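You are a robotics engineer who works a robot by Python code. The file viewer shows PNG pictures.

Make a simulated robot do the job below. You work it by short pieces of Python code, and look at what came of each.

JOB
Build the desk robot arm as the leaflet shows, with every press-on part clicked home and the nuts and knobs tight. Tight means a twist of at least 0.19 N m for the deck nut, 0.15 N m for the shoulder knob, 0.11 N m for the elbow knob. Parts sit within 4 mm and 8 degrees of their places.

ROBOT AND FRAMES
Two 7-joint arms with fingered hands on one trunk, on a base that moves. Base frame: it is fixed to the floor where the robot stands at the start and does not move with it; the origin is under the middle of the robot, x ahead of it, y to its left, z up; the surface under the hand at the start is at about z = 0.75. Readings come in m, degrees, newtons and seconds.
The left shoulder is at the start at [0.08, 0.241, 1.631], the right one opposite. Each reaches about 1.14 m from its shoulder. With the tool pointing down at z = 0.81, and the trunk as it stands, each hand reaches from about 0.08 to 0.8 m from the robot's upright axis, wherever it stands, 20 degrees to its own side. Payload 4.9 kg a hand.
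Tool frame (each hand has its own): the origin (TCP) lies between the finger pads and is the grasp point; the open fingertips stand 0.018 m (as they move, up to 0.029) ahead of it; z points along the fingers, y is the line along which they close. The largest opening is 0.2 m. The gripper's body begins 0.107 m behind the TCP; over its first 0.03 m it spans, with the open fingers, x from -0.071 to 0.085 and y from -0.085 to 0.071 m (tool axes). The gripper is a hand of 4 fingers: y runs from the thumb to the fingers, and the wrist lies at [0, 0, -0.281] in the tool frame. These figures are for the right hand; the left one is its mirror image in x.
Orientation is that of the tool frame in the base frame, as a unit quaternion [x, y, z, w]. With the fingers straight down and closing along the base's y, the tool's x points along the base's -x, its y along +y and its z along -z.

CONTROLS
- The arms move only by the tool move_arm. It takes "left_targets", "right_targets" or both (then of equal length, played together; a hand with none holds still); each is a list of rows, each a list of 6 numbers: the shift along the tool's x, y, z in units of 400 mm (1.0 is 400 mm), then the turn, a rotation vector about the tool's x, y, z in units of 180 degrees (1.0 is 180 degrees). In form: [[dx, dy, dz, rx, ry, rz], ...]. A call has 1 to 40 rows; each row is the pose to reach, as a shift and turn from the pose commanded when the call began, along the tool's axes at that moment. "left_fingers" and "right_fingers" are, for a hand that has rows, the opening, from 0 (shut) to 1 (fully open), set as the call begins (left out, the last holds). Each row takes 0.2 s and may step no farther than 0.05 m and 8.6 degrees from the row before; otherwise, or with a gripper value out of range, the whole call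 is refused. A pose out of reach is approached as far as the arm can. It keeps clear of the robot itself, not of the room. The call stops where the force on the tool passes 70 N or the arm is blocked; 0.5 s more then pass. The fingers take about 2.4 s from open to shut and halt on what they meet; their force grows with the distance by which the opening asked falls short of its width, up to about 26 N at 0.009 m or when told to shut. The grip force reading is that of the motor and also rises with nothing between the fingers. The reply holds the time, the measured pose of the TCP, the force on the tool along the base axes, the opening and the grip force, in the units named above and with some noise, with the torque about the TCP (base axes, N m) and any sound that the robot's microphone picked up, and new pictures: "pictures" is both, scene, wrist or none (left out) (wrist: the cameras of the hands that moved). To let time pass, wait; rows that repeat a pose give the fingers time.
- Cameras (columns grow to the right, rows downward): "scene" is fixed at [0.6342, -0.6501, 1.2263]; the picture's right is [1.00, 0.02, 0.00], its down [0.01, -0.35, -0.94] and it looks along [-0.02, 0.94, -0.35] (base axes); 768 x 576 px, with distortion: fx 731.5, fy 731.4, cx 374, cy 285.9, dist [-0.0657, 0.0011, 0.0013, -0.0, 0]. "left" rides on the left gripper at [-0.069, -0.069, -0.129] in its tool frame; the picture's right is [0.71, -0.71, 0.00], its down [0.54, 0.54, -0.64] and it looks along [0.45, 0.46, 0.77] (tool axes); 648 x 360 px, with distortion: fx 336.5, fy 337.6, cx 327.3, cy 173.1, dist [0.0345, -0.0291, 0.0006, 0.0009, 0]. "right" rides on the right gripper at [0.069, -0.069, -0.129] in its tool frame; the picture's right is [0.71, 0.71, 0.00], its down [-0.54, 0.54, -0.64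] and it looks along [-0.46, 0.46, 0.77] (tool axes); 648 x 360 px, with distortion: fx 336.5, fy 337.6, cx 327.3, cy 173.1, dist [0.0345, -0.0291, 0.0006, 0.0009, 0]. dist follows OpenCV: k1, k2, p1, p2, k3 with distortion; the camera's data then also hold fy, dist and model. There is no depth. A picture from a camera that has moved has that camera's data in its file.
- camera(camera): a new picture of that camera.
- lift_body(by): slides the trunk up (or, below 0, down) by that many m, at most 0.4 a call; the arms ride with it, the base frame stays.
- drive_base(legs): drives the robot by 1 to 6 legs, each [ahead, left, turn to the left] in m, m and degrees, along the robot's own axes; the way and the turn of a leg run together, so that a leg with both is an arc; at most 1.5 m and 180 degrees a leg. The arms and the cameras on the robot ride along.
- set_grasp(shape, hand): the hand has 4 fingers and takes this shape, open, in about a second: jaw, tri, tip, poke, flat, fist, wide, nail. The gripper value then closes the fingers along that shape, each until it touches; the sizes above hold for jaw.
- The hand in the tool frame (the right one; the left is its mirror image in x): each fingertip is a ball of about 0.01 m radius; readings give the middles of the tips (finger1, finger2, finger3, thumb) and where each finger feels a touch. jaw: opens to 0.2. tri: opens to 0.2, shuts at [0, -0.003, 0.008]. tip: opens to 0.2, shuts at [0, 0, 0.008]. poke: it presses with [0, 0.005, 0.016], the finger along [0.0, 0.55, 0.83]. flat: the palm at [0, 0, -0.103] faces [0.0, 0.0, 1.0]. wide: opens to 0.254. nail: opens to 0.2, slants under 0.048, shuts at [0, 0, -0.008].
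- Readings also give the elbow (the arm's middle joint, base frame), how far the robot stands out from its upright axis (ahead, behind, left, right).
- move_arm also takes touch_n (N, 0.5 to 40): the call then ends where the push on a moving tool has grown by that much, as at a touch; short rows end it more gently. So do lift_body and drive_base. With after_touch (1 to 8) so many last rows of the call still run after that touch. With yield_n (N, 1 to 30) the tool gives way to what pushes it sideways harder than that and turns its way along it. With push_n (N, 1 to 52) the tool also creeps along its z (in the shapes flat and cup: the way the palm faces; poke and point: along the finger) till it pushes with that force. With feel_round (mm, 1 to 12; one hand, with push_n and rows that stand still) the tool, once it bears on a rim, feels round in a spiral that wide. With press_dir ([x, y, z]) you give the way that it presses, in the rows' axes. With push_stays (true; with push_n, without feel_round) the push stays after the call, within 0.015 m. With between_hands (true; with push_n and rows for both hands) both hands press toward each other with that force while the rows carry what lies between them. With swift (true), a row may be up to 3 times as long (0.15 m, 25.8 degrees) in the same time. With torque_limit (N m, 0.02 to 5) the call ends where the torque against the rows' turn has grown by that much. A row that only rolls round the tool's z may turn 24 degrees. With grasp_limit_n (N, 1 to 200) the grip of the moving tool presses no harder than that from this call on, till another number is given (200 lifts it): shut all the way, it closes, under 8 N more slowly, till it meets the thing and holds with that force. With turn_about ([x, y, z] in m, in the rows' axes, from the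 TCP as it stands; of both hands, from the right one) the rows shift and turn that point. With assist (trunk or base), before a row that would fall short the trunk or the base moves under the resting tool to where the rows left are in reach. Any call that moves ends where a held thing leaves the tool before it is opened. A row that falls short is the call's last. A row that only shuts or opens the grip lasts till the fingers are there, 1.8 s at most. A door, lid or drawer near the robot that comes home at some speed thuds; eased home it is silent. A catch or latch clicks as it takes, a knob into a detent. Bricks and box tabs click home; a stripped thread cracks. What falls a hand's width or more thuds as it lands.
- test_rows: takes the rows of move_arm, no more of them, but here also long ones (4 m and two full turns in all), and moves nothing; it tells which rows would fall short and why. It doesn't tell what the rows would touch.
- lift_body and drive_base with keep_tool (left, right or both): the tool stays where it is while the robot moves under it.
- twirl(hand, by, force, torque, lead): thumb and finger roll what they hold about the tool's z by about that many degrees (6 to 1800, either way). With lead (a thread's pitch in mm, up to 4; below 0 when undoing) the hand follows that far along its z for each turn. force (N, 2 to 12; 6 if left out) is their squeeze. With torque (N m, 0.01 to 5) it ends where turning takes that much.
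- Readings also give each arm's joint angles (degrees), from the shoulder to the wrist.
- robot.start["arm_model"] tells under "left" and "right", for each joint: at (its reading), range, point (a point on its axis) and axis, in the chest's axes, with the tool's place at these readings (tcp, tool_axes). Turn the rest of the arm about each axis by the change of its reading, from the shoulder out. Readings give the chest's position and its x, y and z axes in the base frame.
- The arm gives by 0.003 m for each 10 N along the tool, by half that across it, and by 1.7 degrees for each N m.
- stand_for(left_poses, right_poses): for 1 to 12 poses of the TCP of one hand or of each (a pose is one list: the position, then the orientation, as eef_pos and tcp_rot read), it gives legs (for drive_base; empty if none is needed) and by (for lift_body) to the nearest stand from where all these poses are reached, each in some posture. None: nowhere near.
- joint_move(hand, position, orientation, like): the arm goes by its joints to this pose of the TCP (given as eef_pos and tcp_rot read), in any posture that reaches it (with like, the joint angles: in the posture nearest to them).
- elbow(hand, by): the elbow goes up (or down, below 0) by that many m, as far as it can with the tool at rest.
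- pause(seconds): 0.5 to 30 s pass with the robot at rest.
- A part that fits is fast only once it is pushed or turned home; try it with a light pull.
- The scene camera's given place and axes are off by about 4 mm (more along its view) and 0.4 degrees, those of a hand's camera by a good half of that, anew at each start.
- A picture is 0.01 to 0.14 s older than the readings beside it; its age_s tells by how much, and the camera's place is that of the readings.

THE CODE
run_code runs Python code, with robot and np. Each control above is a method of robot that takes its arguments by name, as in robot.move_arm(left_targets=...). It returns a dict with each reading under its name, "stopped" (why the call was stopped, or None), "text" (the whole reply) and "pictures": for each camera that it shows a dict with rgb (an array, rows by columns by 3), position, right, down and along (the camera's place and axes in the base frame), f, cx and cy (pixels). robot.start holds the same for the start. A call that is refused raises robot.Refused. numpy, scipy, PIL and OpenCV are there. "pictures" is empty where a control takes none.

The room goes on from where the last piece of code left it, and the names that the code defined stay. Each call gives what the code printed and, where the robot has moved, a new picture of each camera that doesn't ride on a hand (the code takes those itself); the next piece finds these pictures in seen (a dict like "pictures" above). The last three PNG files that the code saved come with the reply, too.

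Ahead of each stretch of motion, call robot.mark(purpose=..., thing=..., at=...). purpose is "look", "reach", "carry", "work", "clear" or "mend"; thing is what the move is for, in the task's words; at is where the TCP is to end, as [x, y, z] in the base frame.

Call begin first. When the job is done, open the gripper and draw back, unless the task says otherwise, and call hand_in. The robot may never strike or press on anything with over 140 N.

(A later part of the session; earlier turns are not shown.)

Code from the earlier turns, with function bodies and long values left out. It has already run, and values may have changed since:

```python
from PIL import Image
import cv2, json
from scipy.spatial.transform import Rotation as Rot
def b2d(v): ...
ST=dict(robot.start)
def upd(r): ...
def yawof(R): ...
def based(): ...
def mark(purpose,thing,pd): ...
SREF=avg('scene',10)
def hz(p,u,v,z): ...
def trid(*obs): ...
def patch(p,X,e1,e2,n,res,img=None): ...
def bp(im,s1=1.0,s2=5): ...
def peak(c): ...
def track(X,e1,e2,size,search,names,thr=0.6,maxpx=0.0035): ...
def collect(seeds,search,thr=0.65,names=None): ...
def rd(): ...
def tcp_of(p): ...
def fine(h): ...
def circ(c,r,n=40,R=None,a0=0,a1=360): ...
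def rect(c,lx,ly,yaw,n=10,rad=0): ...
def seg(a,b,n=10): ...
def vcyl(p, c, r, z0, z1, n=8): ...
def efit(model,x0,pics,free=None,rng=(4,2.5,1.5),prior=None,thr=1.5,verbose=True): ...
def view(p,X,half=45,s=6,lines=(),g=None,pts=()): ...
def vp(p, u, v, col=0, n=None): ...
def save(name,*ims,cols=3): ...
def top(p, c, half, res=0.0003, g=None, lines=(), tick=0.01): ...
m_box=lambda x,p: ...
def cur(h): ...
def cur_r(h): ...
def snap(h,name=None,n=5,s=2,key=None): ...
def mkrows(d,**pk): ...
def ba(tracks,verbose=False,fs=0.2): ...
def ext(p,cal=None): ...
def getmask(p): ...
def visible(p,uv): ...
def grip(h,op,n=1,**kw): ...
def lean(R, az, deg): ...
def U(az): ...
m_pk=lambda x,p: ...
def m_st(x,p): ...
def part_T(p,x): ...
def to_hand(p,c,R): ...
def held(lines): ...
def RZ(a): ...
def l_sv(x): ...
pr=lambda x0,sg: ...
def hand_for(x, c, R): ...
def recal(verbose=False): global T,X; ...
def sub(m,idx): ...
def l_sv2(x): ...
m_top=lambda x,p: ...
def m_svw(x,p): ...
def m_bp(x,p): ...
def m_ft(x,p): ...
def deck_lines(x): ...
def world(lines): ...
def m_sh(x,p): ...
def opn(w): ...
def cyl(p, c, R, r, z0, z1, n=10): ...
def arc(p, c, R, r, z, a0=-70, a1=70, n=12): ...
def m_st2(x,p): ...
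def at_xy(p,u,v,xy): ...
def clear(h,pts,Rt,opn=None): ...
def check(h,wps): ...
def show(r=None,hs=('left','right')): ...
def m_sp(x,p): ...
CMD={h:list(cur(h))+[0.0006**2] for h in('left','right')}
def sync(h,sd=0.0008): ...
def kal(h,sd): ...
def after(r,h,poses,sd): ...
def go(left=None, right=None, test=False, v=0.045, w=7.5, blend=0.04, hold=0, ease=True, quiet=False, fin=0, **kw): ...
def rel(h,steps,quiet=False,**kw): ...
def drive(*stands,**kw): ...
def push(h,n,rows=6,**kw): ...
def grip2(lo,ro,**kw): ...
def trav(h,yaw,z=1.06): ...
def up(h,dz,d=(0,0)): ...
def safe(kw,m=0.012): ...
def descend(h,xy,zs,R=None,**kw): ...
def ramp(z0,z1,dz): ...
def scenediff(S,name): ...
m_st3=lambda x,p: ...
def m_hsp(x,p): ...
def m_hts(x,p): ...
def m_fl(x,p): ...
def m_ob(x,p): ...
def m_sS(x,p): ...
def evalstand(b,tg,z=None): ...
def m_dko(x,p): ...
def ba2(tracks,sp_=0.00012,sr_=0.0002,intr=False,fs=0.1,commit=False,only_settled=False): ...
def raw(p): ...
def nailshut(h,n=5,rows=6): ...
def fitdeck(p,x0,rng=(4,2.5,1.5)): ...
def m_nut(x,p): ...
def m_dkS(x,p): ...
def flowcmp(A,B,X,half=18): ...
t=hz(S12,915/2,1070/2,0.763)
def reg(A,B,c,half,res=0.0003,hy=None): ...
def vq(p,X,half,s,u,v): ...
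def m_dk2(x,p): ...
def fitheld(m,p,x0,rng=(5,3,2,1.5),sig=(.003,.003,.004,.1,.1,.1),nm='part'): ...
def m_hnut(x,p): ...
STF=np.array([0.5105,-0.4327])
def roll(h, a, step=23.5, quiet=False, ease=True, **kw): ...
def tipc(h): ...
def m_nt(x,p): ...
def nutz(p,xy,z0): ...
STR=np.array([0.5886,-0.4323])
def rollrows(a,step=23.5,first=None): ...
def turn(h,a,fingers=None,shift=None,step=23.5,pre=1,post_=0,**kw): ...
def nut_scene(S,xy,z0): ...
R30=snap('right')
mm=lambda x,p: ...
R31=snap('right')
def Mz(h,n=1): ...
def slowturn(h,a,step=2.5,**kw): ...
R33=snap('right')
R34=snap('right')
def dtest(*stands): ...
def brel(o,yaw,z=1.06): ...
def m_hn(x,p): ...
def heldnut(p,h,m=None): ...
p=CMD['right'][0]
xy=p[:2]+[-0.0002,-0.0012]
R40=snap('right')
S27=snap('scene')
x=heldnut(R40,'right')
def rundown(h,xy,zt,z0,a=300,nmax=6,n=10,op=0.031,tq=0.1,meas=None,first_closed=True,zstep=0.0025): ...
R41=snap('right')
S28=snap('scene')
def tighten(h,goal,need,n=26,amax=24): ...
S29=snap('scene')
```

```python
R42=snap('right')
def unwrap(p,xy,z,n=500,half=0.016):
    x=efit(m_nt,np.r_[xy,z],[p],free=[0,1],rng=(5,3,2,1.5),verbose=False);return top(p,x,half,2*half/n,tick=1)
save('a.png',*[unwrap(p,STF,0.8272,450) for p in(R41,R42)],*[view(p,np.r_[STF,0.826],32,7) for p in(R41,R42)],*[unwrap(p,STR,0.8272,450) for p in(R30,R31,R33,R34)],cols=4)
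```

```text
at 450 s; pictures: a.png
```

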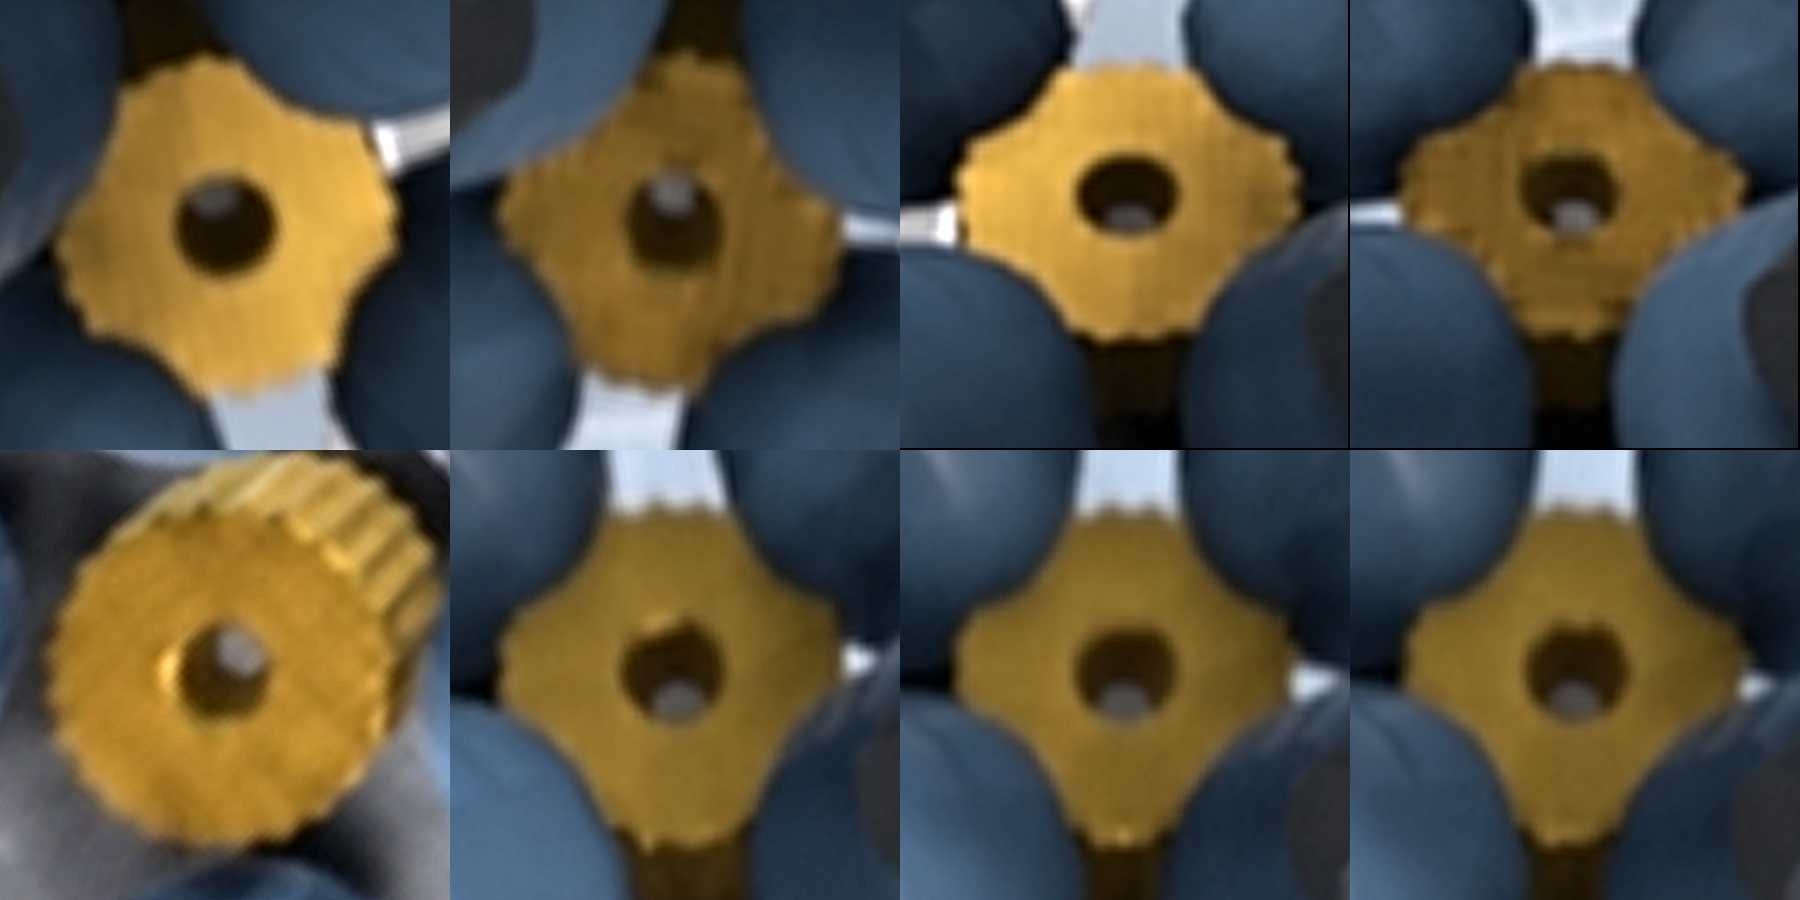

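```python
sync('right');p=cur('right')[0]
r=turn('right',-235,fingers=opn(0.031),shift=np.r_[0,0,0.8345-0.8328])
R43=snap('right')
r=grip('right',0.0,n=2,grasp_limit_n=26)
r=slowturn('right',45,step=2,torque_limit=0.25)
ms=[ST['right_moment'][2]]
for i in range(2): upd(robot.pause(seconds=0.5));ms.append(ST['right_moment'][2])
print(ms,ST['right_fingertips'])
R44=snap('right');S29=snap('scene');print(flowcmp(SREF,S29,t))
save('a.png',*[unwrap(p,STF,0.8272,450) for p in(R42,R43,R44)],view(S29,np.r_[STF,0.825],25,9),cols=4)
```

```text
R t453.4 [ 0.5081 -0.4309  0.8337] yaw 0.4 tilt 0.2 F [-0.2  0.5  0.1] M [0.03 0.03 0.01] op 0.0315 g 0.1  sw 66 q7 -33
    turned -235
R t455.8 [ 0.5084 -0.4317  0.8327] yaw 0.4 tilt 0.3 F [ 0.5 -0.5  0.3] M [-0.05  0.04  0.07] op 0.0211 g 26.0 touch (12.6,0.4,6.2) (-1.4,10.8,6.8) (-12.8,-0.4,7.3) (0.0,-14.2,8.1) sw 66 q7 -33
R t462.5 [ 0.5089 -0.4317  0.8393] yaw -44.8 tilt 0.5 F [-4.9 -0.7 13.2] M [0.08 0.1  0.09] op 0.0201 g 26.1 touch (10.8,-0.9,15.0) (-1.3,12.4,14.4) (-8.6,-11.0,10.0) - sw 51 q7 2
    turned 45.2
[0.09, 0.1, 0.12] [[0.0136, -0.0022, 0.0054], [0.0008, 0.0133, 0.0064], [-0.0142, -0.0138, 0.0024], [-0.0002, -0.0112, 0.0043]]
(array([0.58, 0.43], dtype=float32), 0.49)
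at 464 s; pictures: scene, a.png
```

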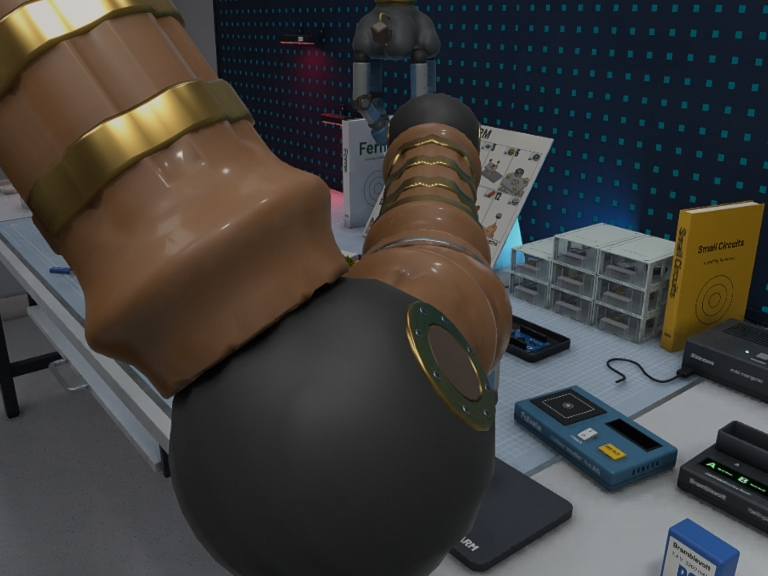

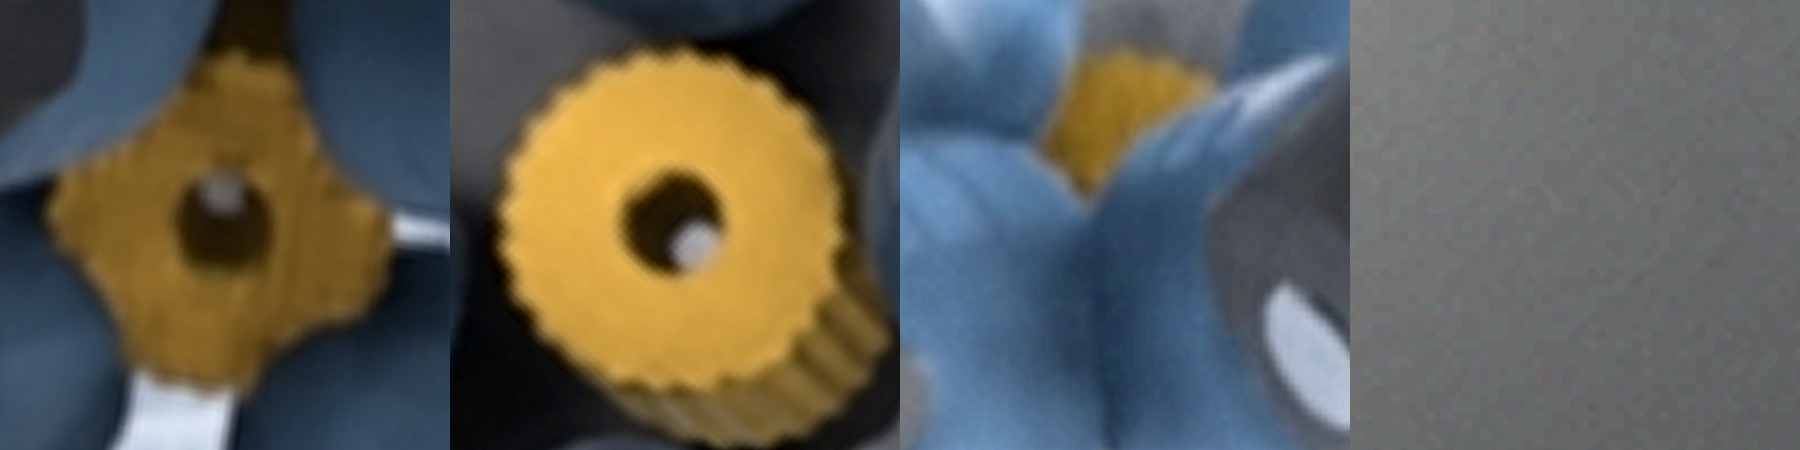

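```python
mark('mend','deck nut',np.r_[STF,0.833])
r=grip('right',opn(0.033),n=2)
p=cur('right')[0];print(CMD['right'][0],p)
r=turn('right',-45,shift=np.r_[STF-p[:2],0.8333-p[2]],step=8)
R45=snap('right')
save('a.png',*[unwrap(p,STF,0.8272,600,0.02) for p in(R43,R45)],*[view(p,np.r_[STF,0.824],40,7.5) for p in(R43,R45)],cols=2)
```

```text
R t466.9 [ 0.5076 -0.4325  0.839 ] yaw -44.9 tilt 0.5 F [-0.1 -0.  -0.3] M [-0.01  0.01  0.04] op 0.0344 g 0.0  sw 51 q7 2
[ 0.5109 -0.4323  0.8349] [ 0.5076 -0.4325  0.839 ]
R t468.8 [ 0.5123 -0.4309  0.8329] yaw 0.2 tilt 0.3 F [2.6 1.8 5.6] M [-0.06  0.1   0.03] op 0.0338 g 0.0 touch - (0.4,24.8,18.7) (-24.1,-0.1,18.9) - sw 66 q7 -33
    turned -45
at 469 s; pictures: scene, a.png
```

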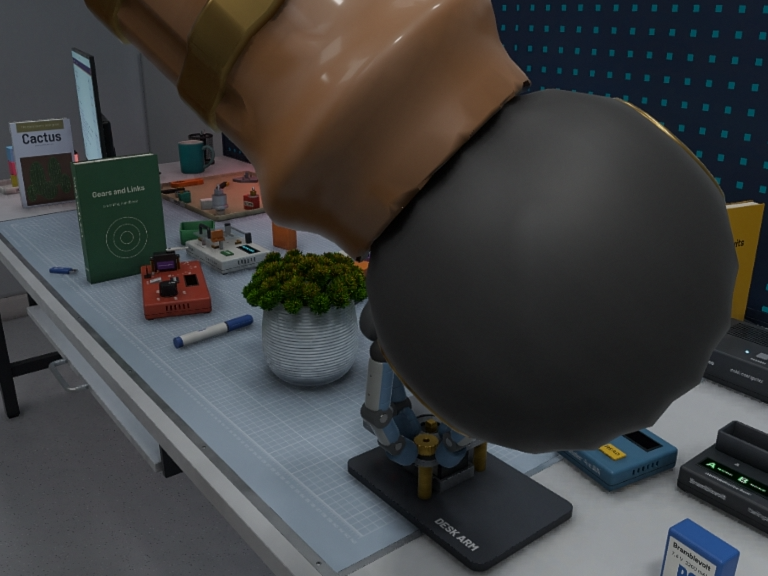

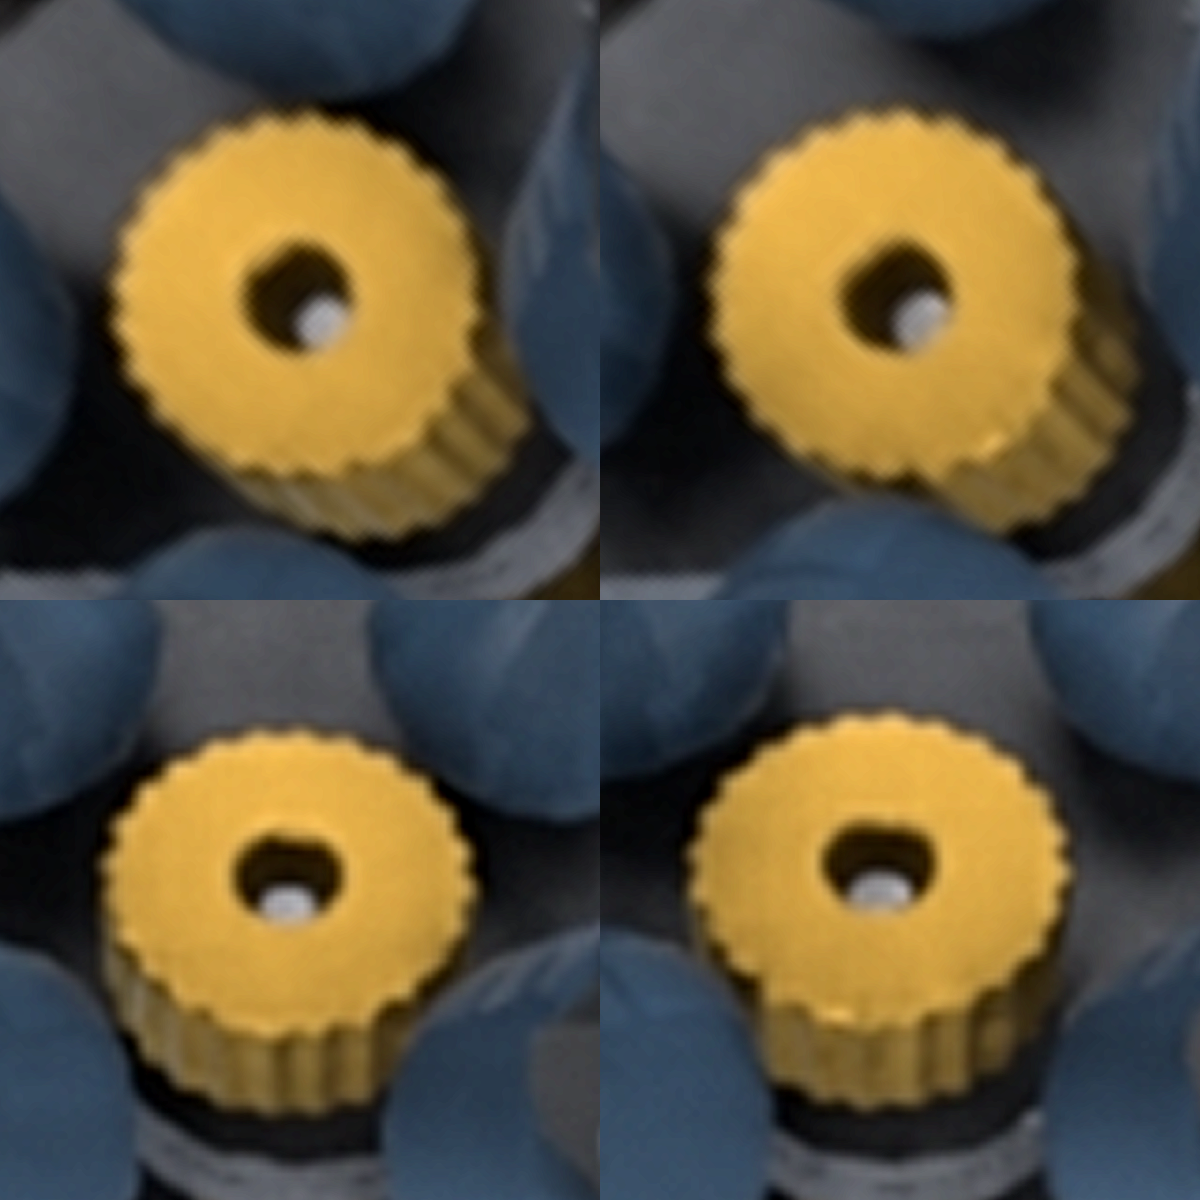

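```python
sync('right');p=cur('right')[0]
r=rel('right',[np.r_[(STF-p[:2])*0.5,0.0018],np.r_[STF-p[:2],0.0018]]);sync('right')
r=grip('right',0.0,n=1,grasp_limit_n=22);print(ST['right_fingertips'],tipc('right'))
```

```text
R t469.6 [ 0.5109 -0.4345  0.8325] yaw 0.3 tilt 0.2 F [2.2 0.3 2.8] M [-0.05  0.1   0.01] op 0.0335 g 0.2 touch - - (-25.2,0.1,19.3) - sw 66 q7 -33
R t471.1 [ 0.5103 -0.4337  0.8322] yaw 0.2 tilt 0.2 F [2.2 0.6 6. ] M [ 0.04 -0.05 -0.03] op 0.0198 g 21.7 touch (13.2,0.2,6.4) (0.4,13.2,7.4) (-10.8,0.9,7.7) (0.3,-10.8,7.9) sw 66 q7 -33
[[0.0194, 0.0, 0.0066], [-0.0004, 0.02, 0.0075], [-0.0177, -0.0003, 0.0068], [0.0001, -0.0176, 0.0082]] [ 0.5094 -0.4325]
at 471 s; pictures: scene
```

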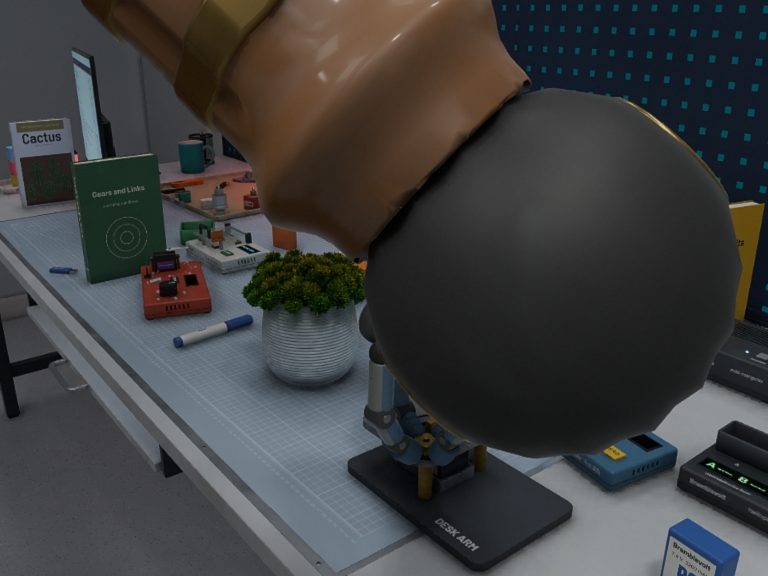

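```python
R46=snap('right')
r=slowturn('right',21,step=1.5,torque_limit=0.23,right_fingers=0.0,grasp_limit_n=26)
ms=[ST['right_moment'][2]]
for i in range(2): upd(robot.pause(seconds=0.5));ms.append(ST['right_moment'][2])
print(ms,ST['right_fingertips'],b2d(ST['right_mean force']))
R47=snap('right')
save('a.png',*[unwrap(p,STF,0.8272,600,0.02) for p in(R45,R46,R47)])
```

```text
STOPPED: stopped in row 4 (left hand): the held thing left the tool; the commanded pose is now the measured one
  * heard : thud
R t472.1 [ 0.5108 -0.4338  0.8316] yaw -2.3 tilt 0.1 F [ 2.2 -0.7 -1.5] M [ 0.01 -0.03 -0.02] op 0.0198 g 25.7 touch (13.0,-0.8,5.6) (0.4,13.1,5.9) (-11.8,0.9,5.7) (0.1,-10.6,5.7) sw 65 q7 -31
    turned 2.5
[-0.02, -0.03, 0.04] [[0.0164, -0.0002, 0.0069], [0.0, 0.0169, 0.0058], [-0.0167, 0.0006, 0.0068], [0.0006, -0.0158, 0.0063]] [ 0.7887 -0.2924 -1.89  ]
at 476 s; pictures: scene, a.png
```

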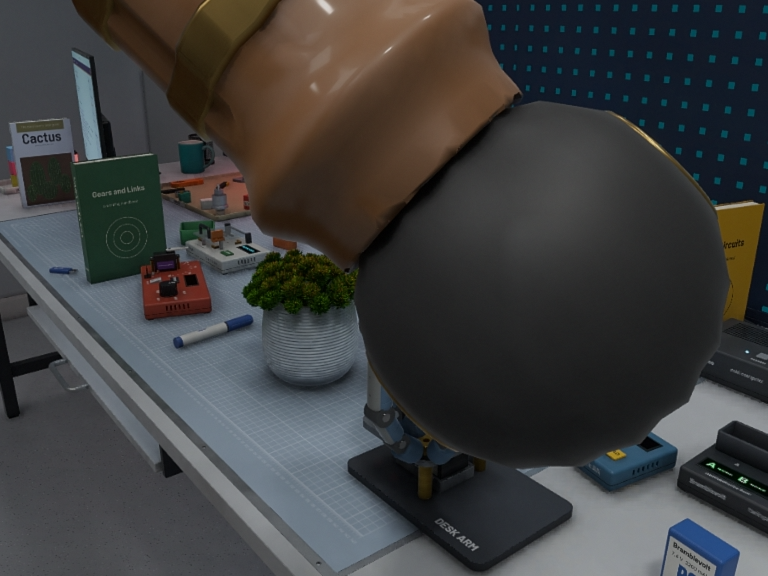

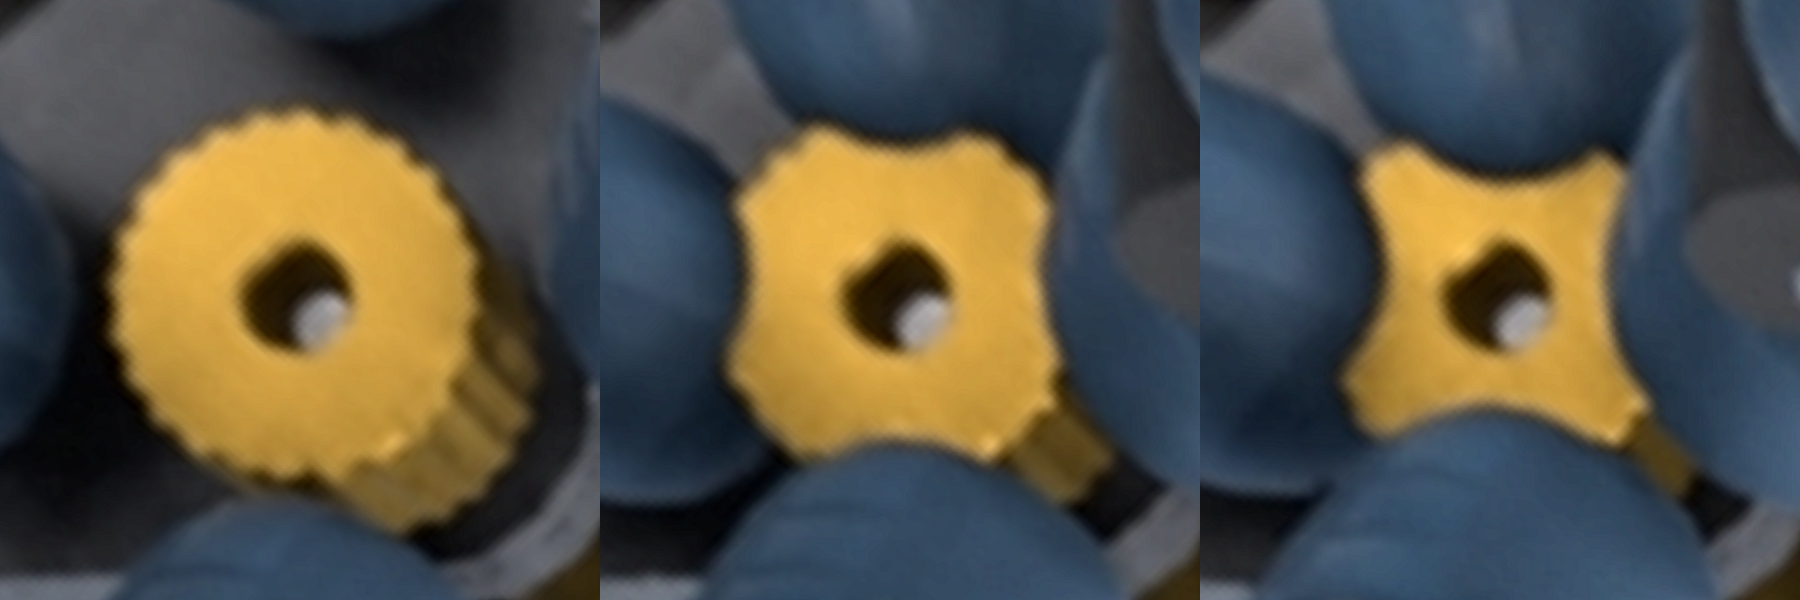

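```python
show(None,('left',));print(ST['left_fingertips'])
L40=snap('left','l.png');S30=snap('scene','s.png')
```

```text
L t474.1 [ 0.7833 -0.0405  1.0599] yaw -94.2 tilt 0.1 F [-0.   0.1 -0.7] M [0.   0.   0.02] op 0.0 g 8.8  sw 102 q7 59
[[-0.0113, 0.0015, 0.01], [0.0005, 0.0109, 0.0097], [0.0097, 0.0012, 0.0106], [0.0006, -0.009, 0.0083]]
at 481 s; pictures: l.png, s.png
```

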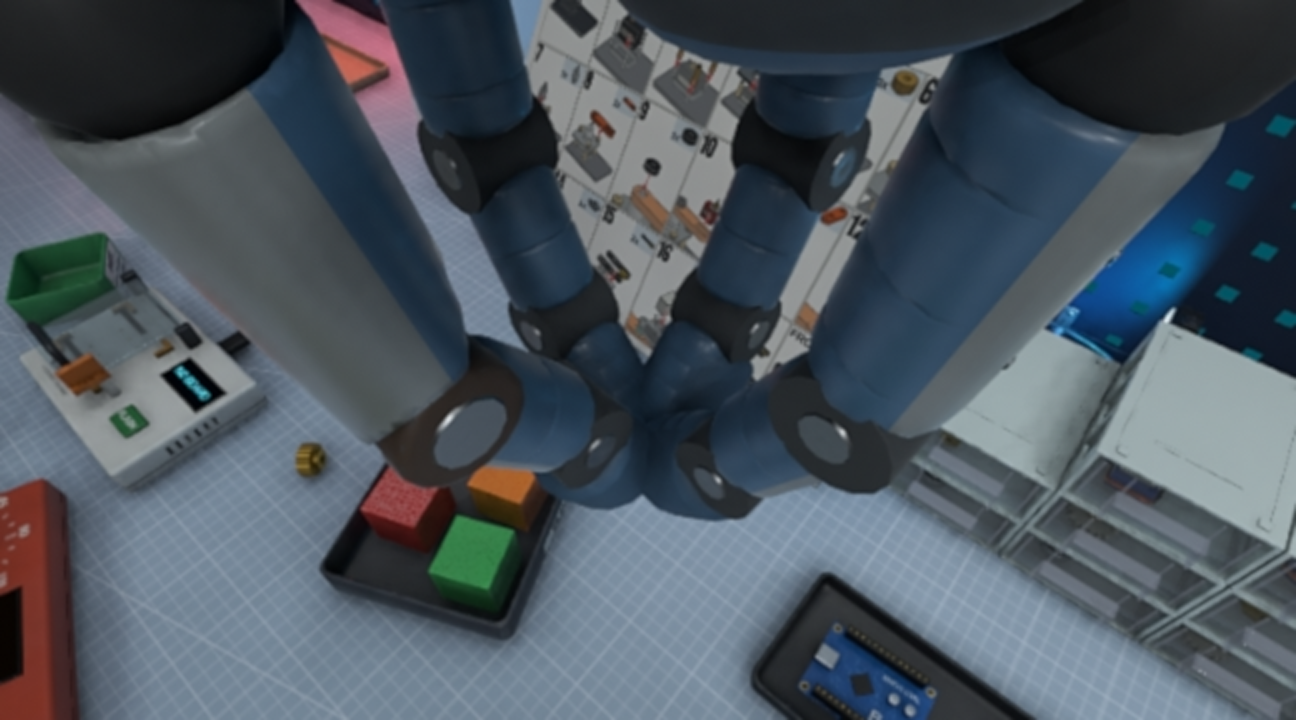

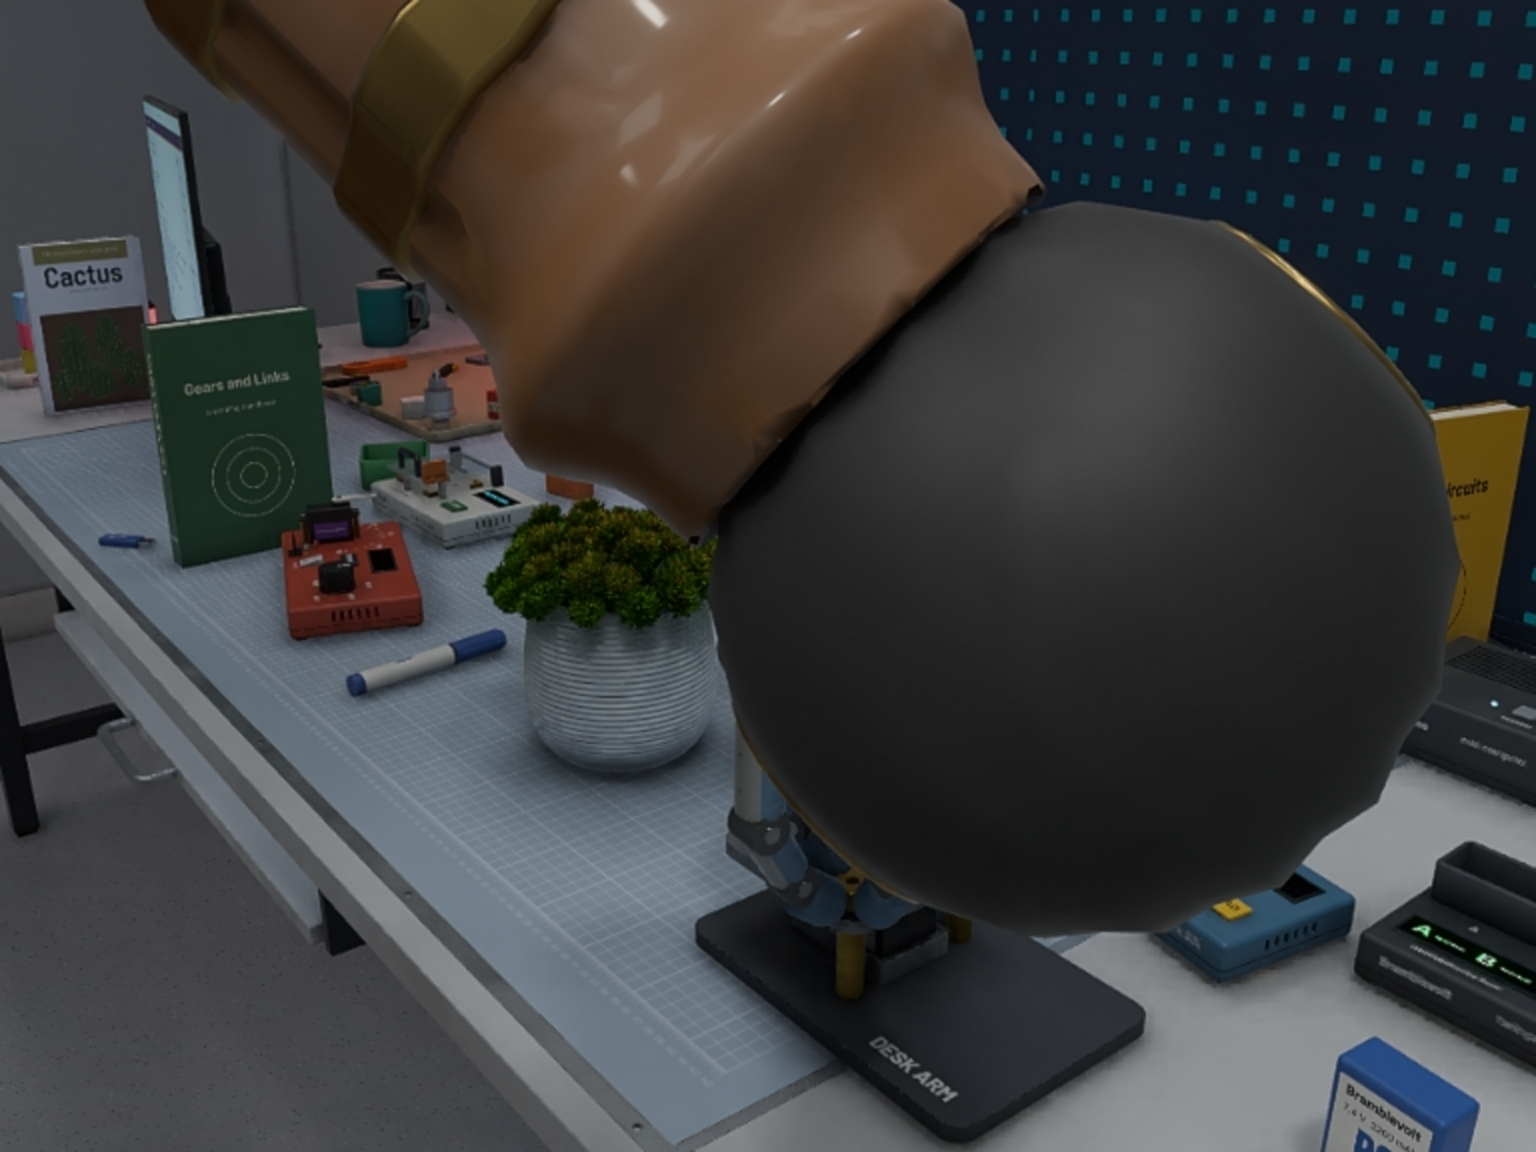

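```python
sync('right');p=cur('right')[0];show(None,('right',))
r=grip('right',opn(0.031),n=1);sync('right');p=cur('right')[0]
r=rel('right',[np.r_[(STF-p[:2]),0.8338-p[2]]]*2);sync('right')
def snug(h,tq,n=22,a=40,step=4,dz=0.0012):
    k=int(np.ceil(a/step));y0=yawof(cur(h)[1])
    rows=[[0]*6]+[[0,0,dz/0.4*min(1,(i+1)/2),0,0,float(a*(i+1)/k/180)] for i in range(k)]
    r=upd(robot.move_arm(**{h+'_targets':rows,h+'_fingers':0.0},grasp_limit_n=n,torque_limit=tq));show(r,(h,));sync(h)
    print('    turned %.1f'%((y0-yawof(cur(h)[1])+180)%360-180),ST[h+'_fingertips']);return r
mark('work','deck nut',np.r_[STF,0.833])
r=snug('right',0.23)
R48=snap('right')
r=grip('right',opn(0.033),n=1)
R49=snap('right');L41=snap('left')
save('a.png',*[unwrap(p,STF,0.8272,600,0.02) for p in(R45,R48,R49)])
```

```text
R t474.1 [ 0.5091 -0.4334  0.8323] yaw -2.2 tilt 0.2 F [ 0.9 -0.8 -2.4] M [0.01 0.03 0.04] op 0.0201 g 25.4  sw 65 q7 -31
R t485.1 [ 0.5096 -0.4335  0.8325] yaw -2.3 tilt 0.2 F [-0.1  0.  -0.1] M [ 0.02 -0.    0.03] op 0.0315 g 0.0  sw 66 q7 -31
R t485.7 [ 0.5109 -0.4324  0.8322] yaw -2.3 tilt 0.2 F [ 0.2 -0.3  0.3] M [-0.03 -0.02  0.  ] op 0.0314 g 0.0  sw 66 q7 -31
STOPPED: stopped in row 7 (right hand): the torque grew by the amount asked; the commanded pose is now the measured one
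R t489.2 [ 0.5109 -0.4337  0.8332] yaw -22.2 tilt 0.3 F [-0.4 -1.   0.1] M [0.02 0.05 0.27] op 0.0183 g 22.1 touch (13.2,-3.4,6.8) (1.8,12.1,5.9) (-9.6,0.2,7.0) (0.9,-12.6,6.8) sw 59 q7 -16
    turned 19.9 [[0.0165, -0.0021, 0.0066], [0.0034, 0.0147, 0.0061], [-0.013, 0.0018, 0.0055], [-0.0001, -0.0153, 0.006]]
R t493.0 [ 0.5121 -0.4339  0.8332] yaw -22.7 tilt 0.2 F [-1.   0.1  0.5] M [0.01 0.02 0.  ] op 0.0328 g 0.1  sw 59 q7 -15
at 496 s; pictures: scene, a.png
```

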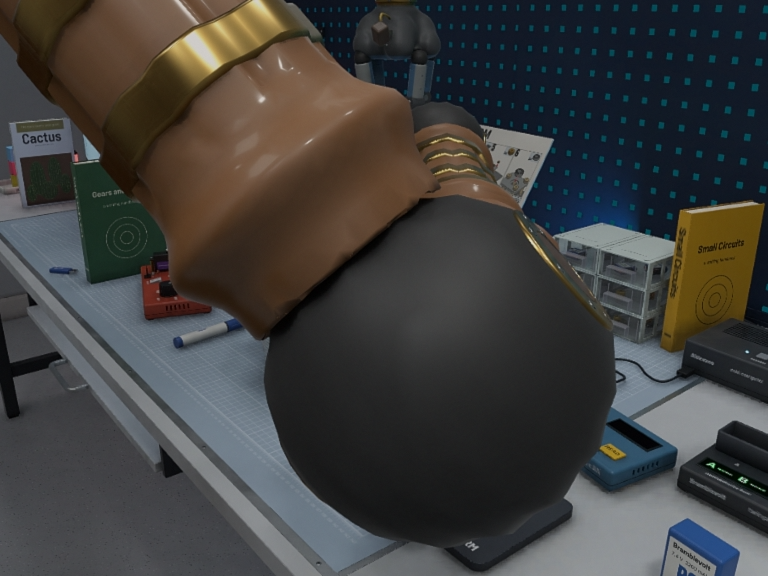

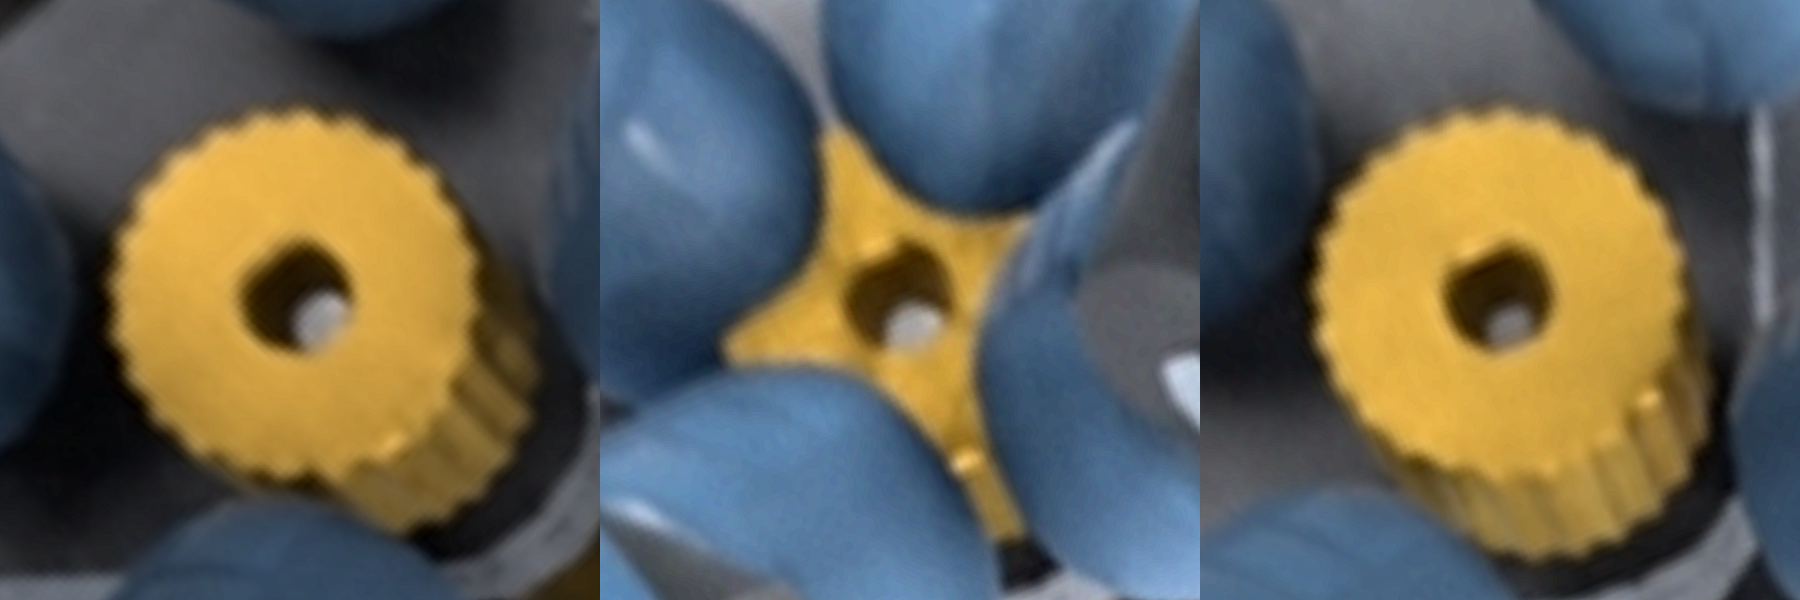

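```python
L42=snap('left')
def rawp(p,u,v,s=2): H,W=p['rgb'].shape[:2];return (W-1-(u+.5)/s+.5,H-1-(v+.5)/s+.5)
q=hz(L40,*rawp(L40,310,460),0.7625);print(q)
save('a.png',*[view(p,q,22,13) for p in(L40,L41,L42)],top(L42,(0.78,0.12,0.7625),0.145,0.0005))
Image.fromarray(np.ascontiguousarray(cv2.resize(L42['rgb'],None,fx=2,fy=2)[::-1,::-1])).save('l.png')
```

```text
[0.7564 0.2552 0.7625]
at 496 s; pictures: a.png, l.png
```

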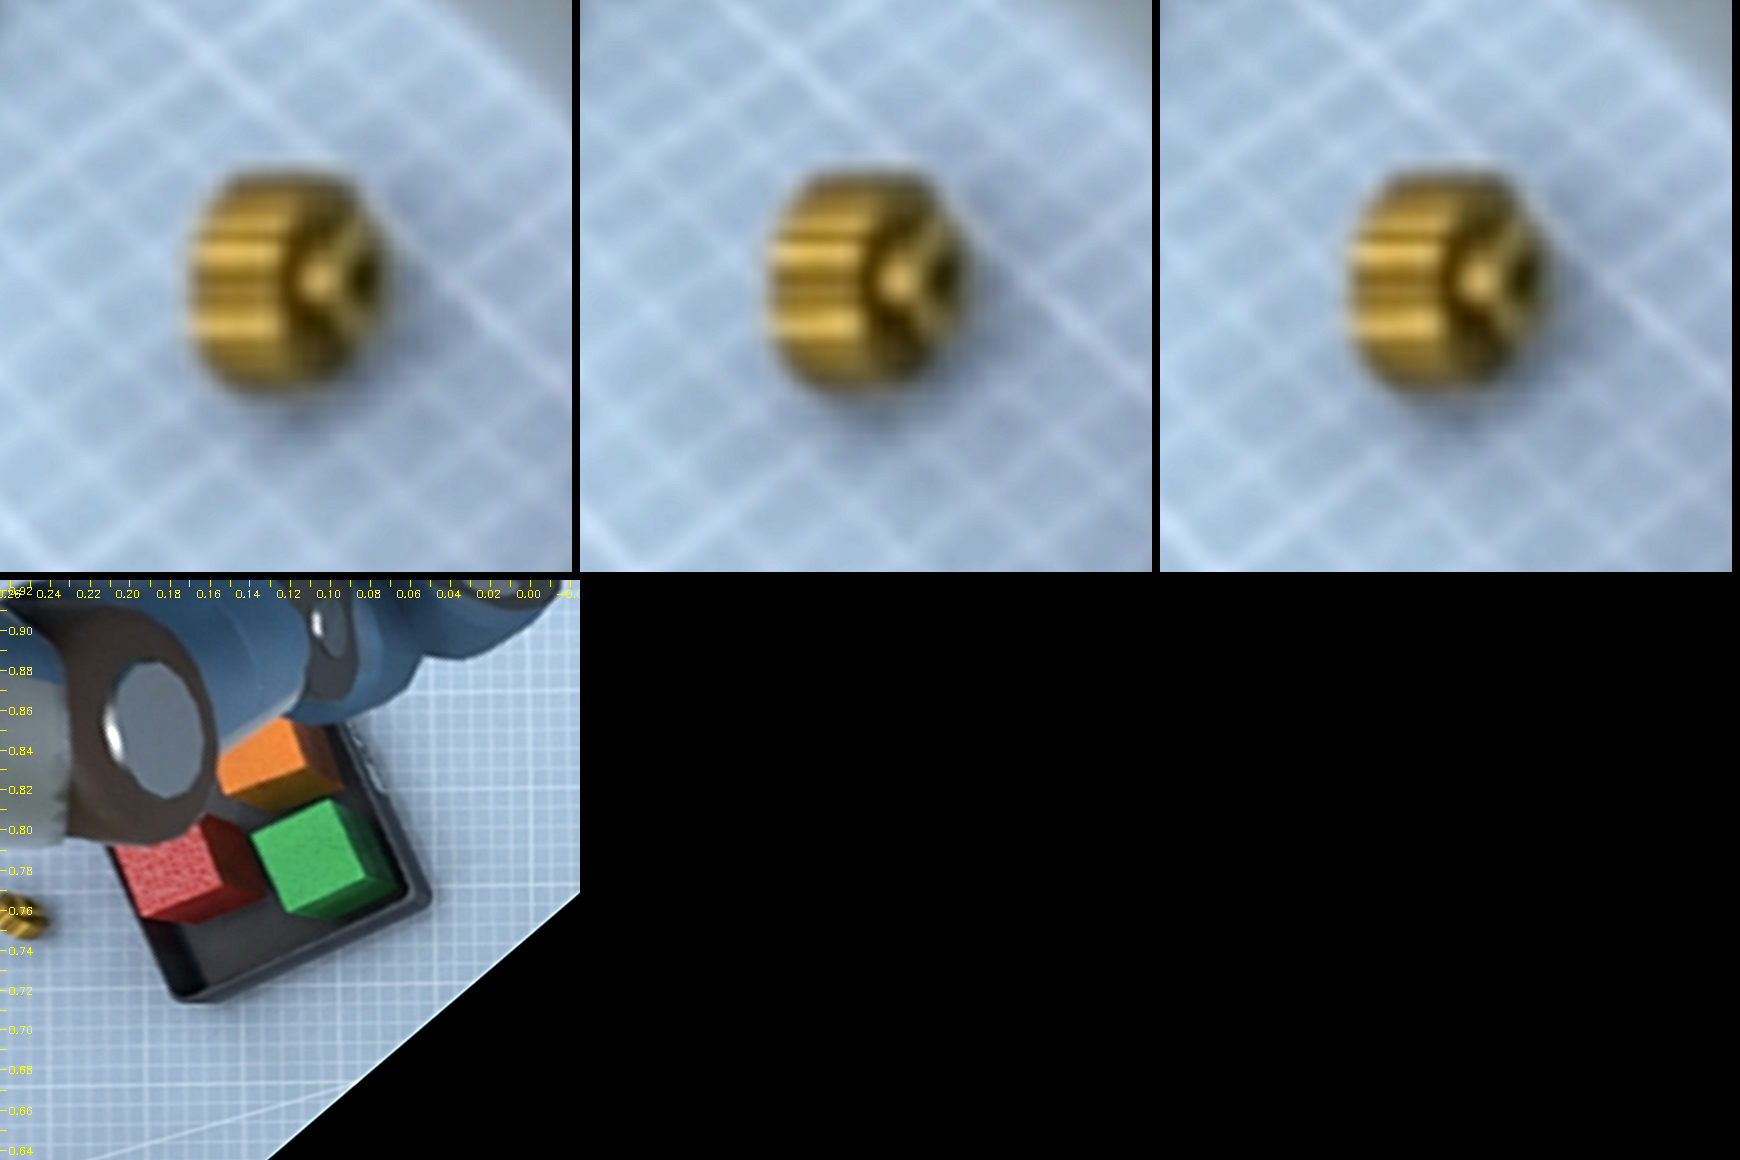

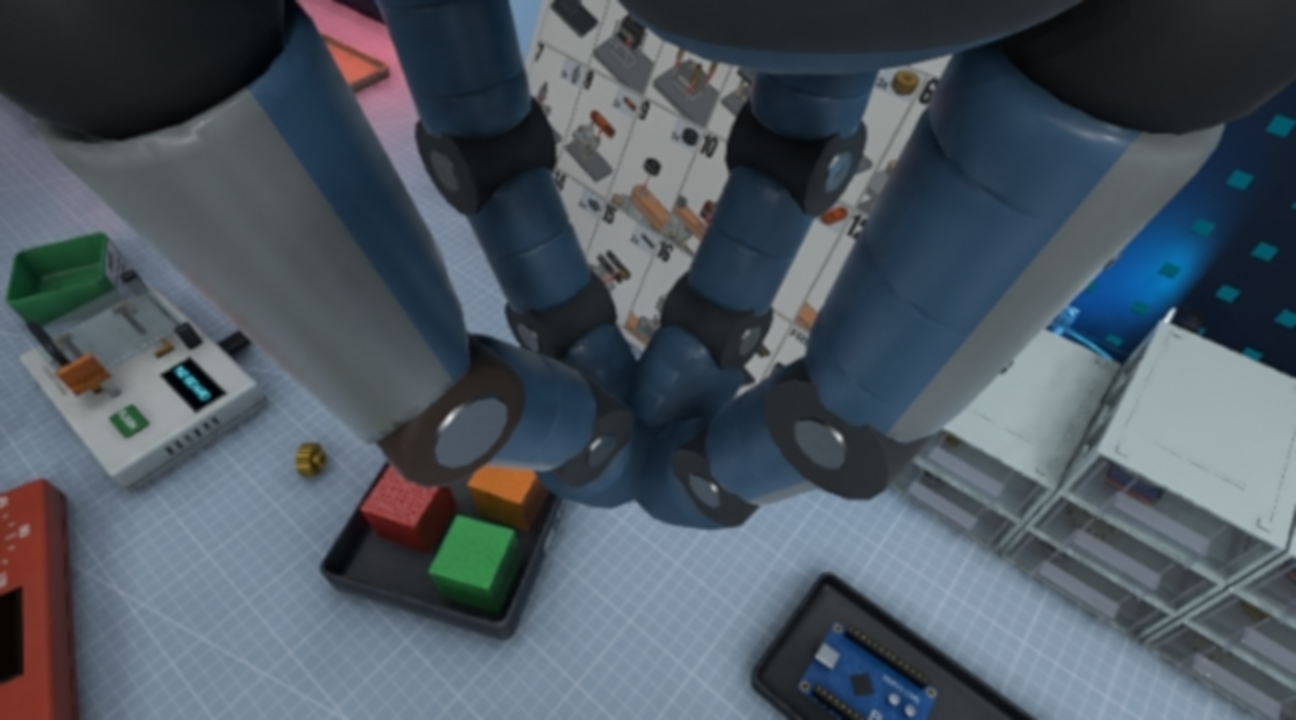

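```python
save('a.png',top(L42,(0.75,0.26,0.7505),0.16,0.0004),top(L42,(0.75,0.26,0.772),0.16,0.0004))
print(evalstand(tuple(based()),[('left',(0.735,0.28,0.785),-94),('left',(0.77,0.24,0.77),-94)]))
def m_wheel(x,p):
    c=np.array(x[:3]);R=RZ(x[3])*Rot.from_euler('y',-90,degrees=True)   # own z = flat-top normal (away from the collar); c = centre of flat face
    return cyl(p,c,R,0.012,-.001,-.009,4)+[c+R.apply(circ((0,0,0),0.012,24)),c+R.apply(circ((0,0,-.0102),0.012,24)),c+R.apply(circ((0,0,-.013),0.0072,16))]
xw=np.array([0.753,0.259,0.7625,-49.])
save('b.png',view(L42,q,22,18,lines=m_wheel(xw,L42)))
```

```text
[('l', 'e0.0 q4 84 q7 19', ('orange', 0.091, 0.206)), ('l', 'e0.0 q4 80 q7 21', ('orange', 0.102, 0.221))]
at 496 s; pictures: a.png, b.png
```

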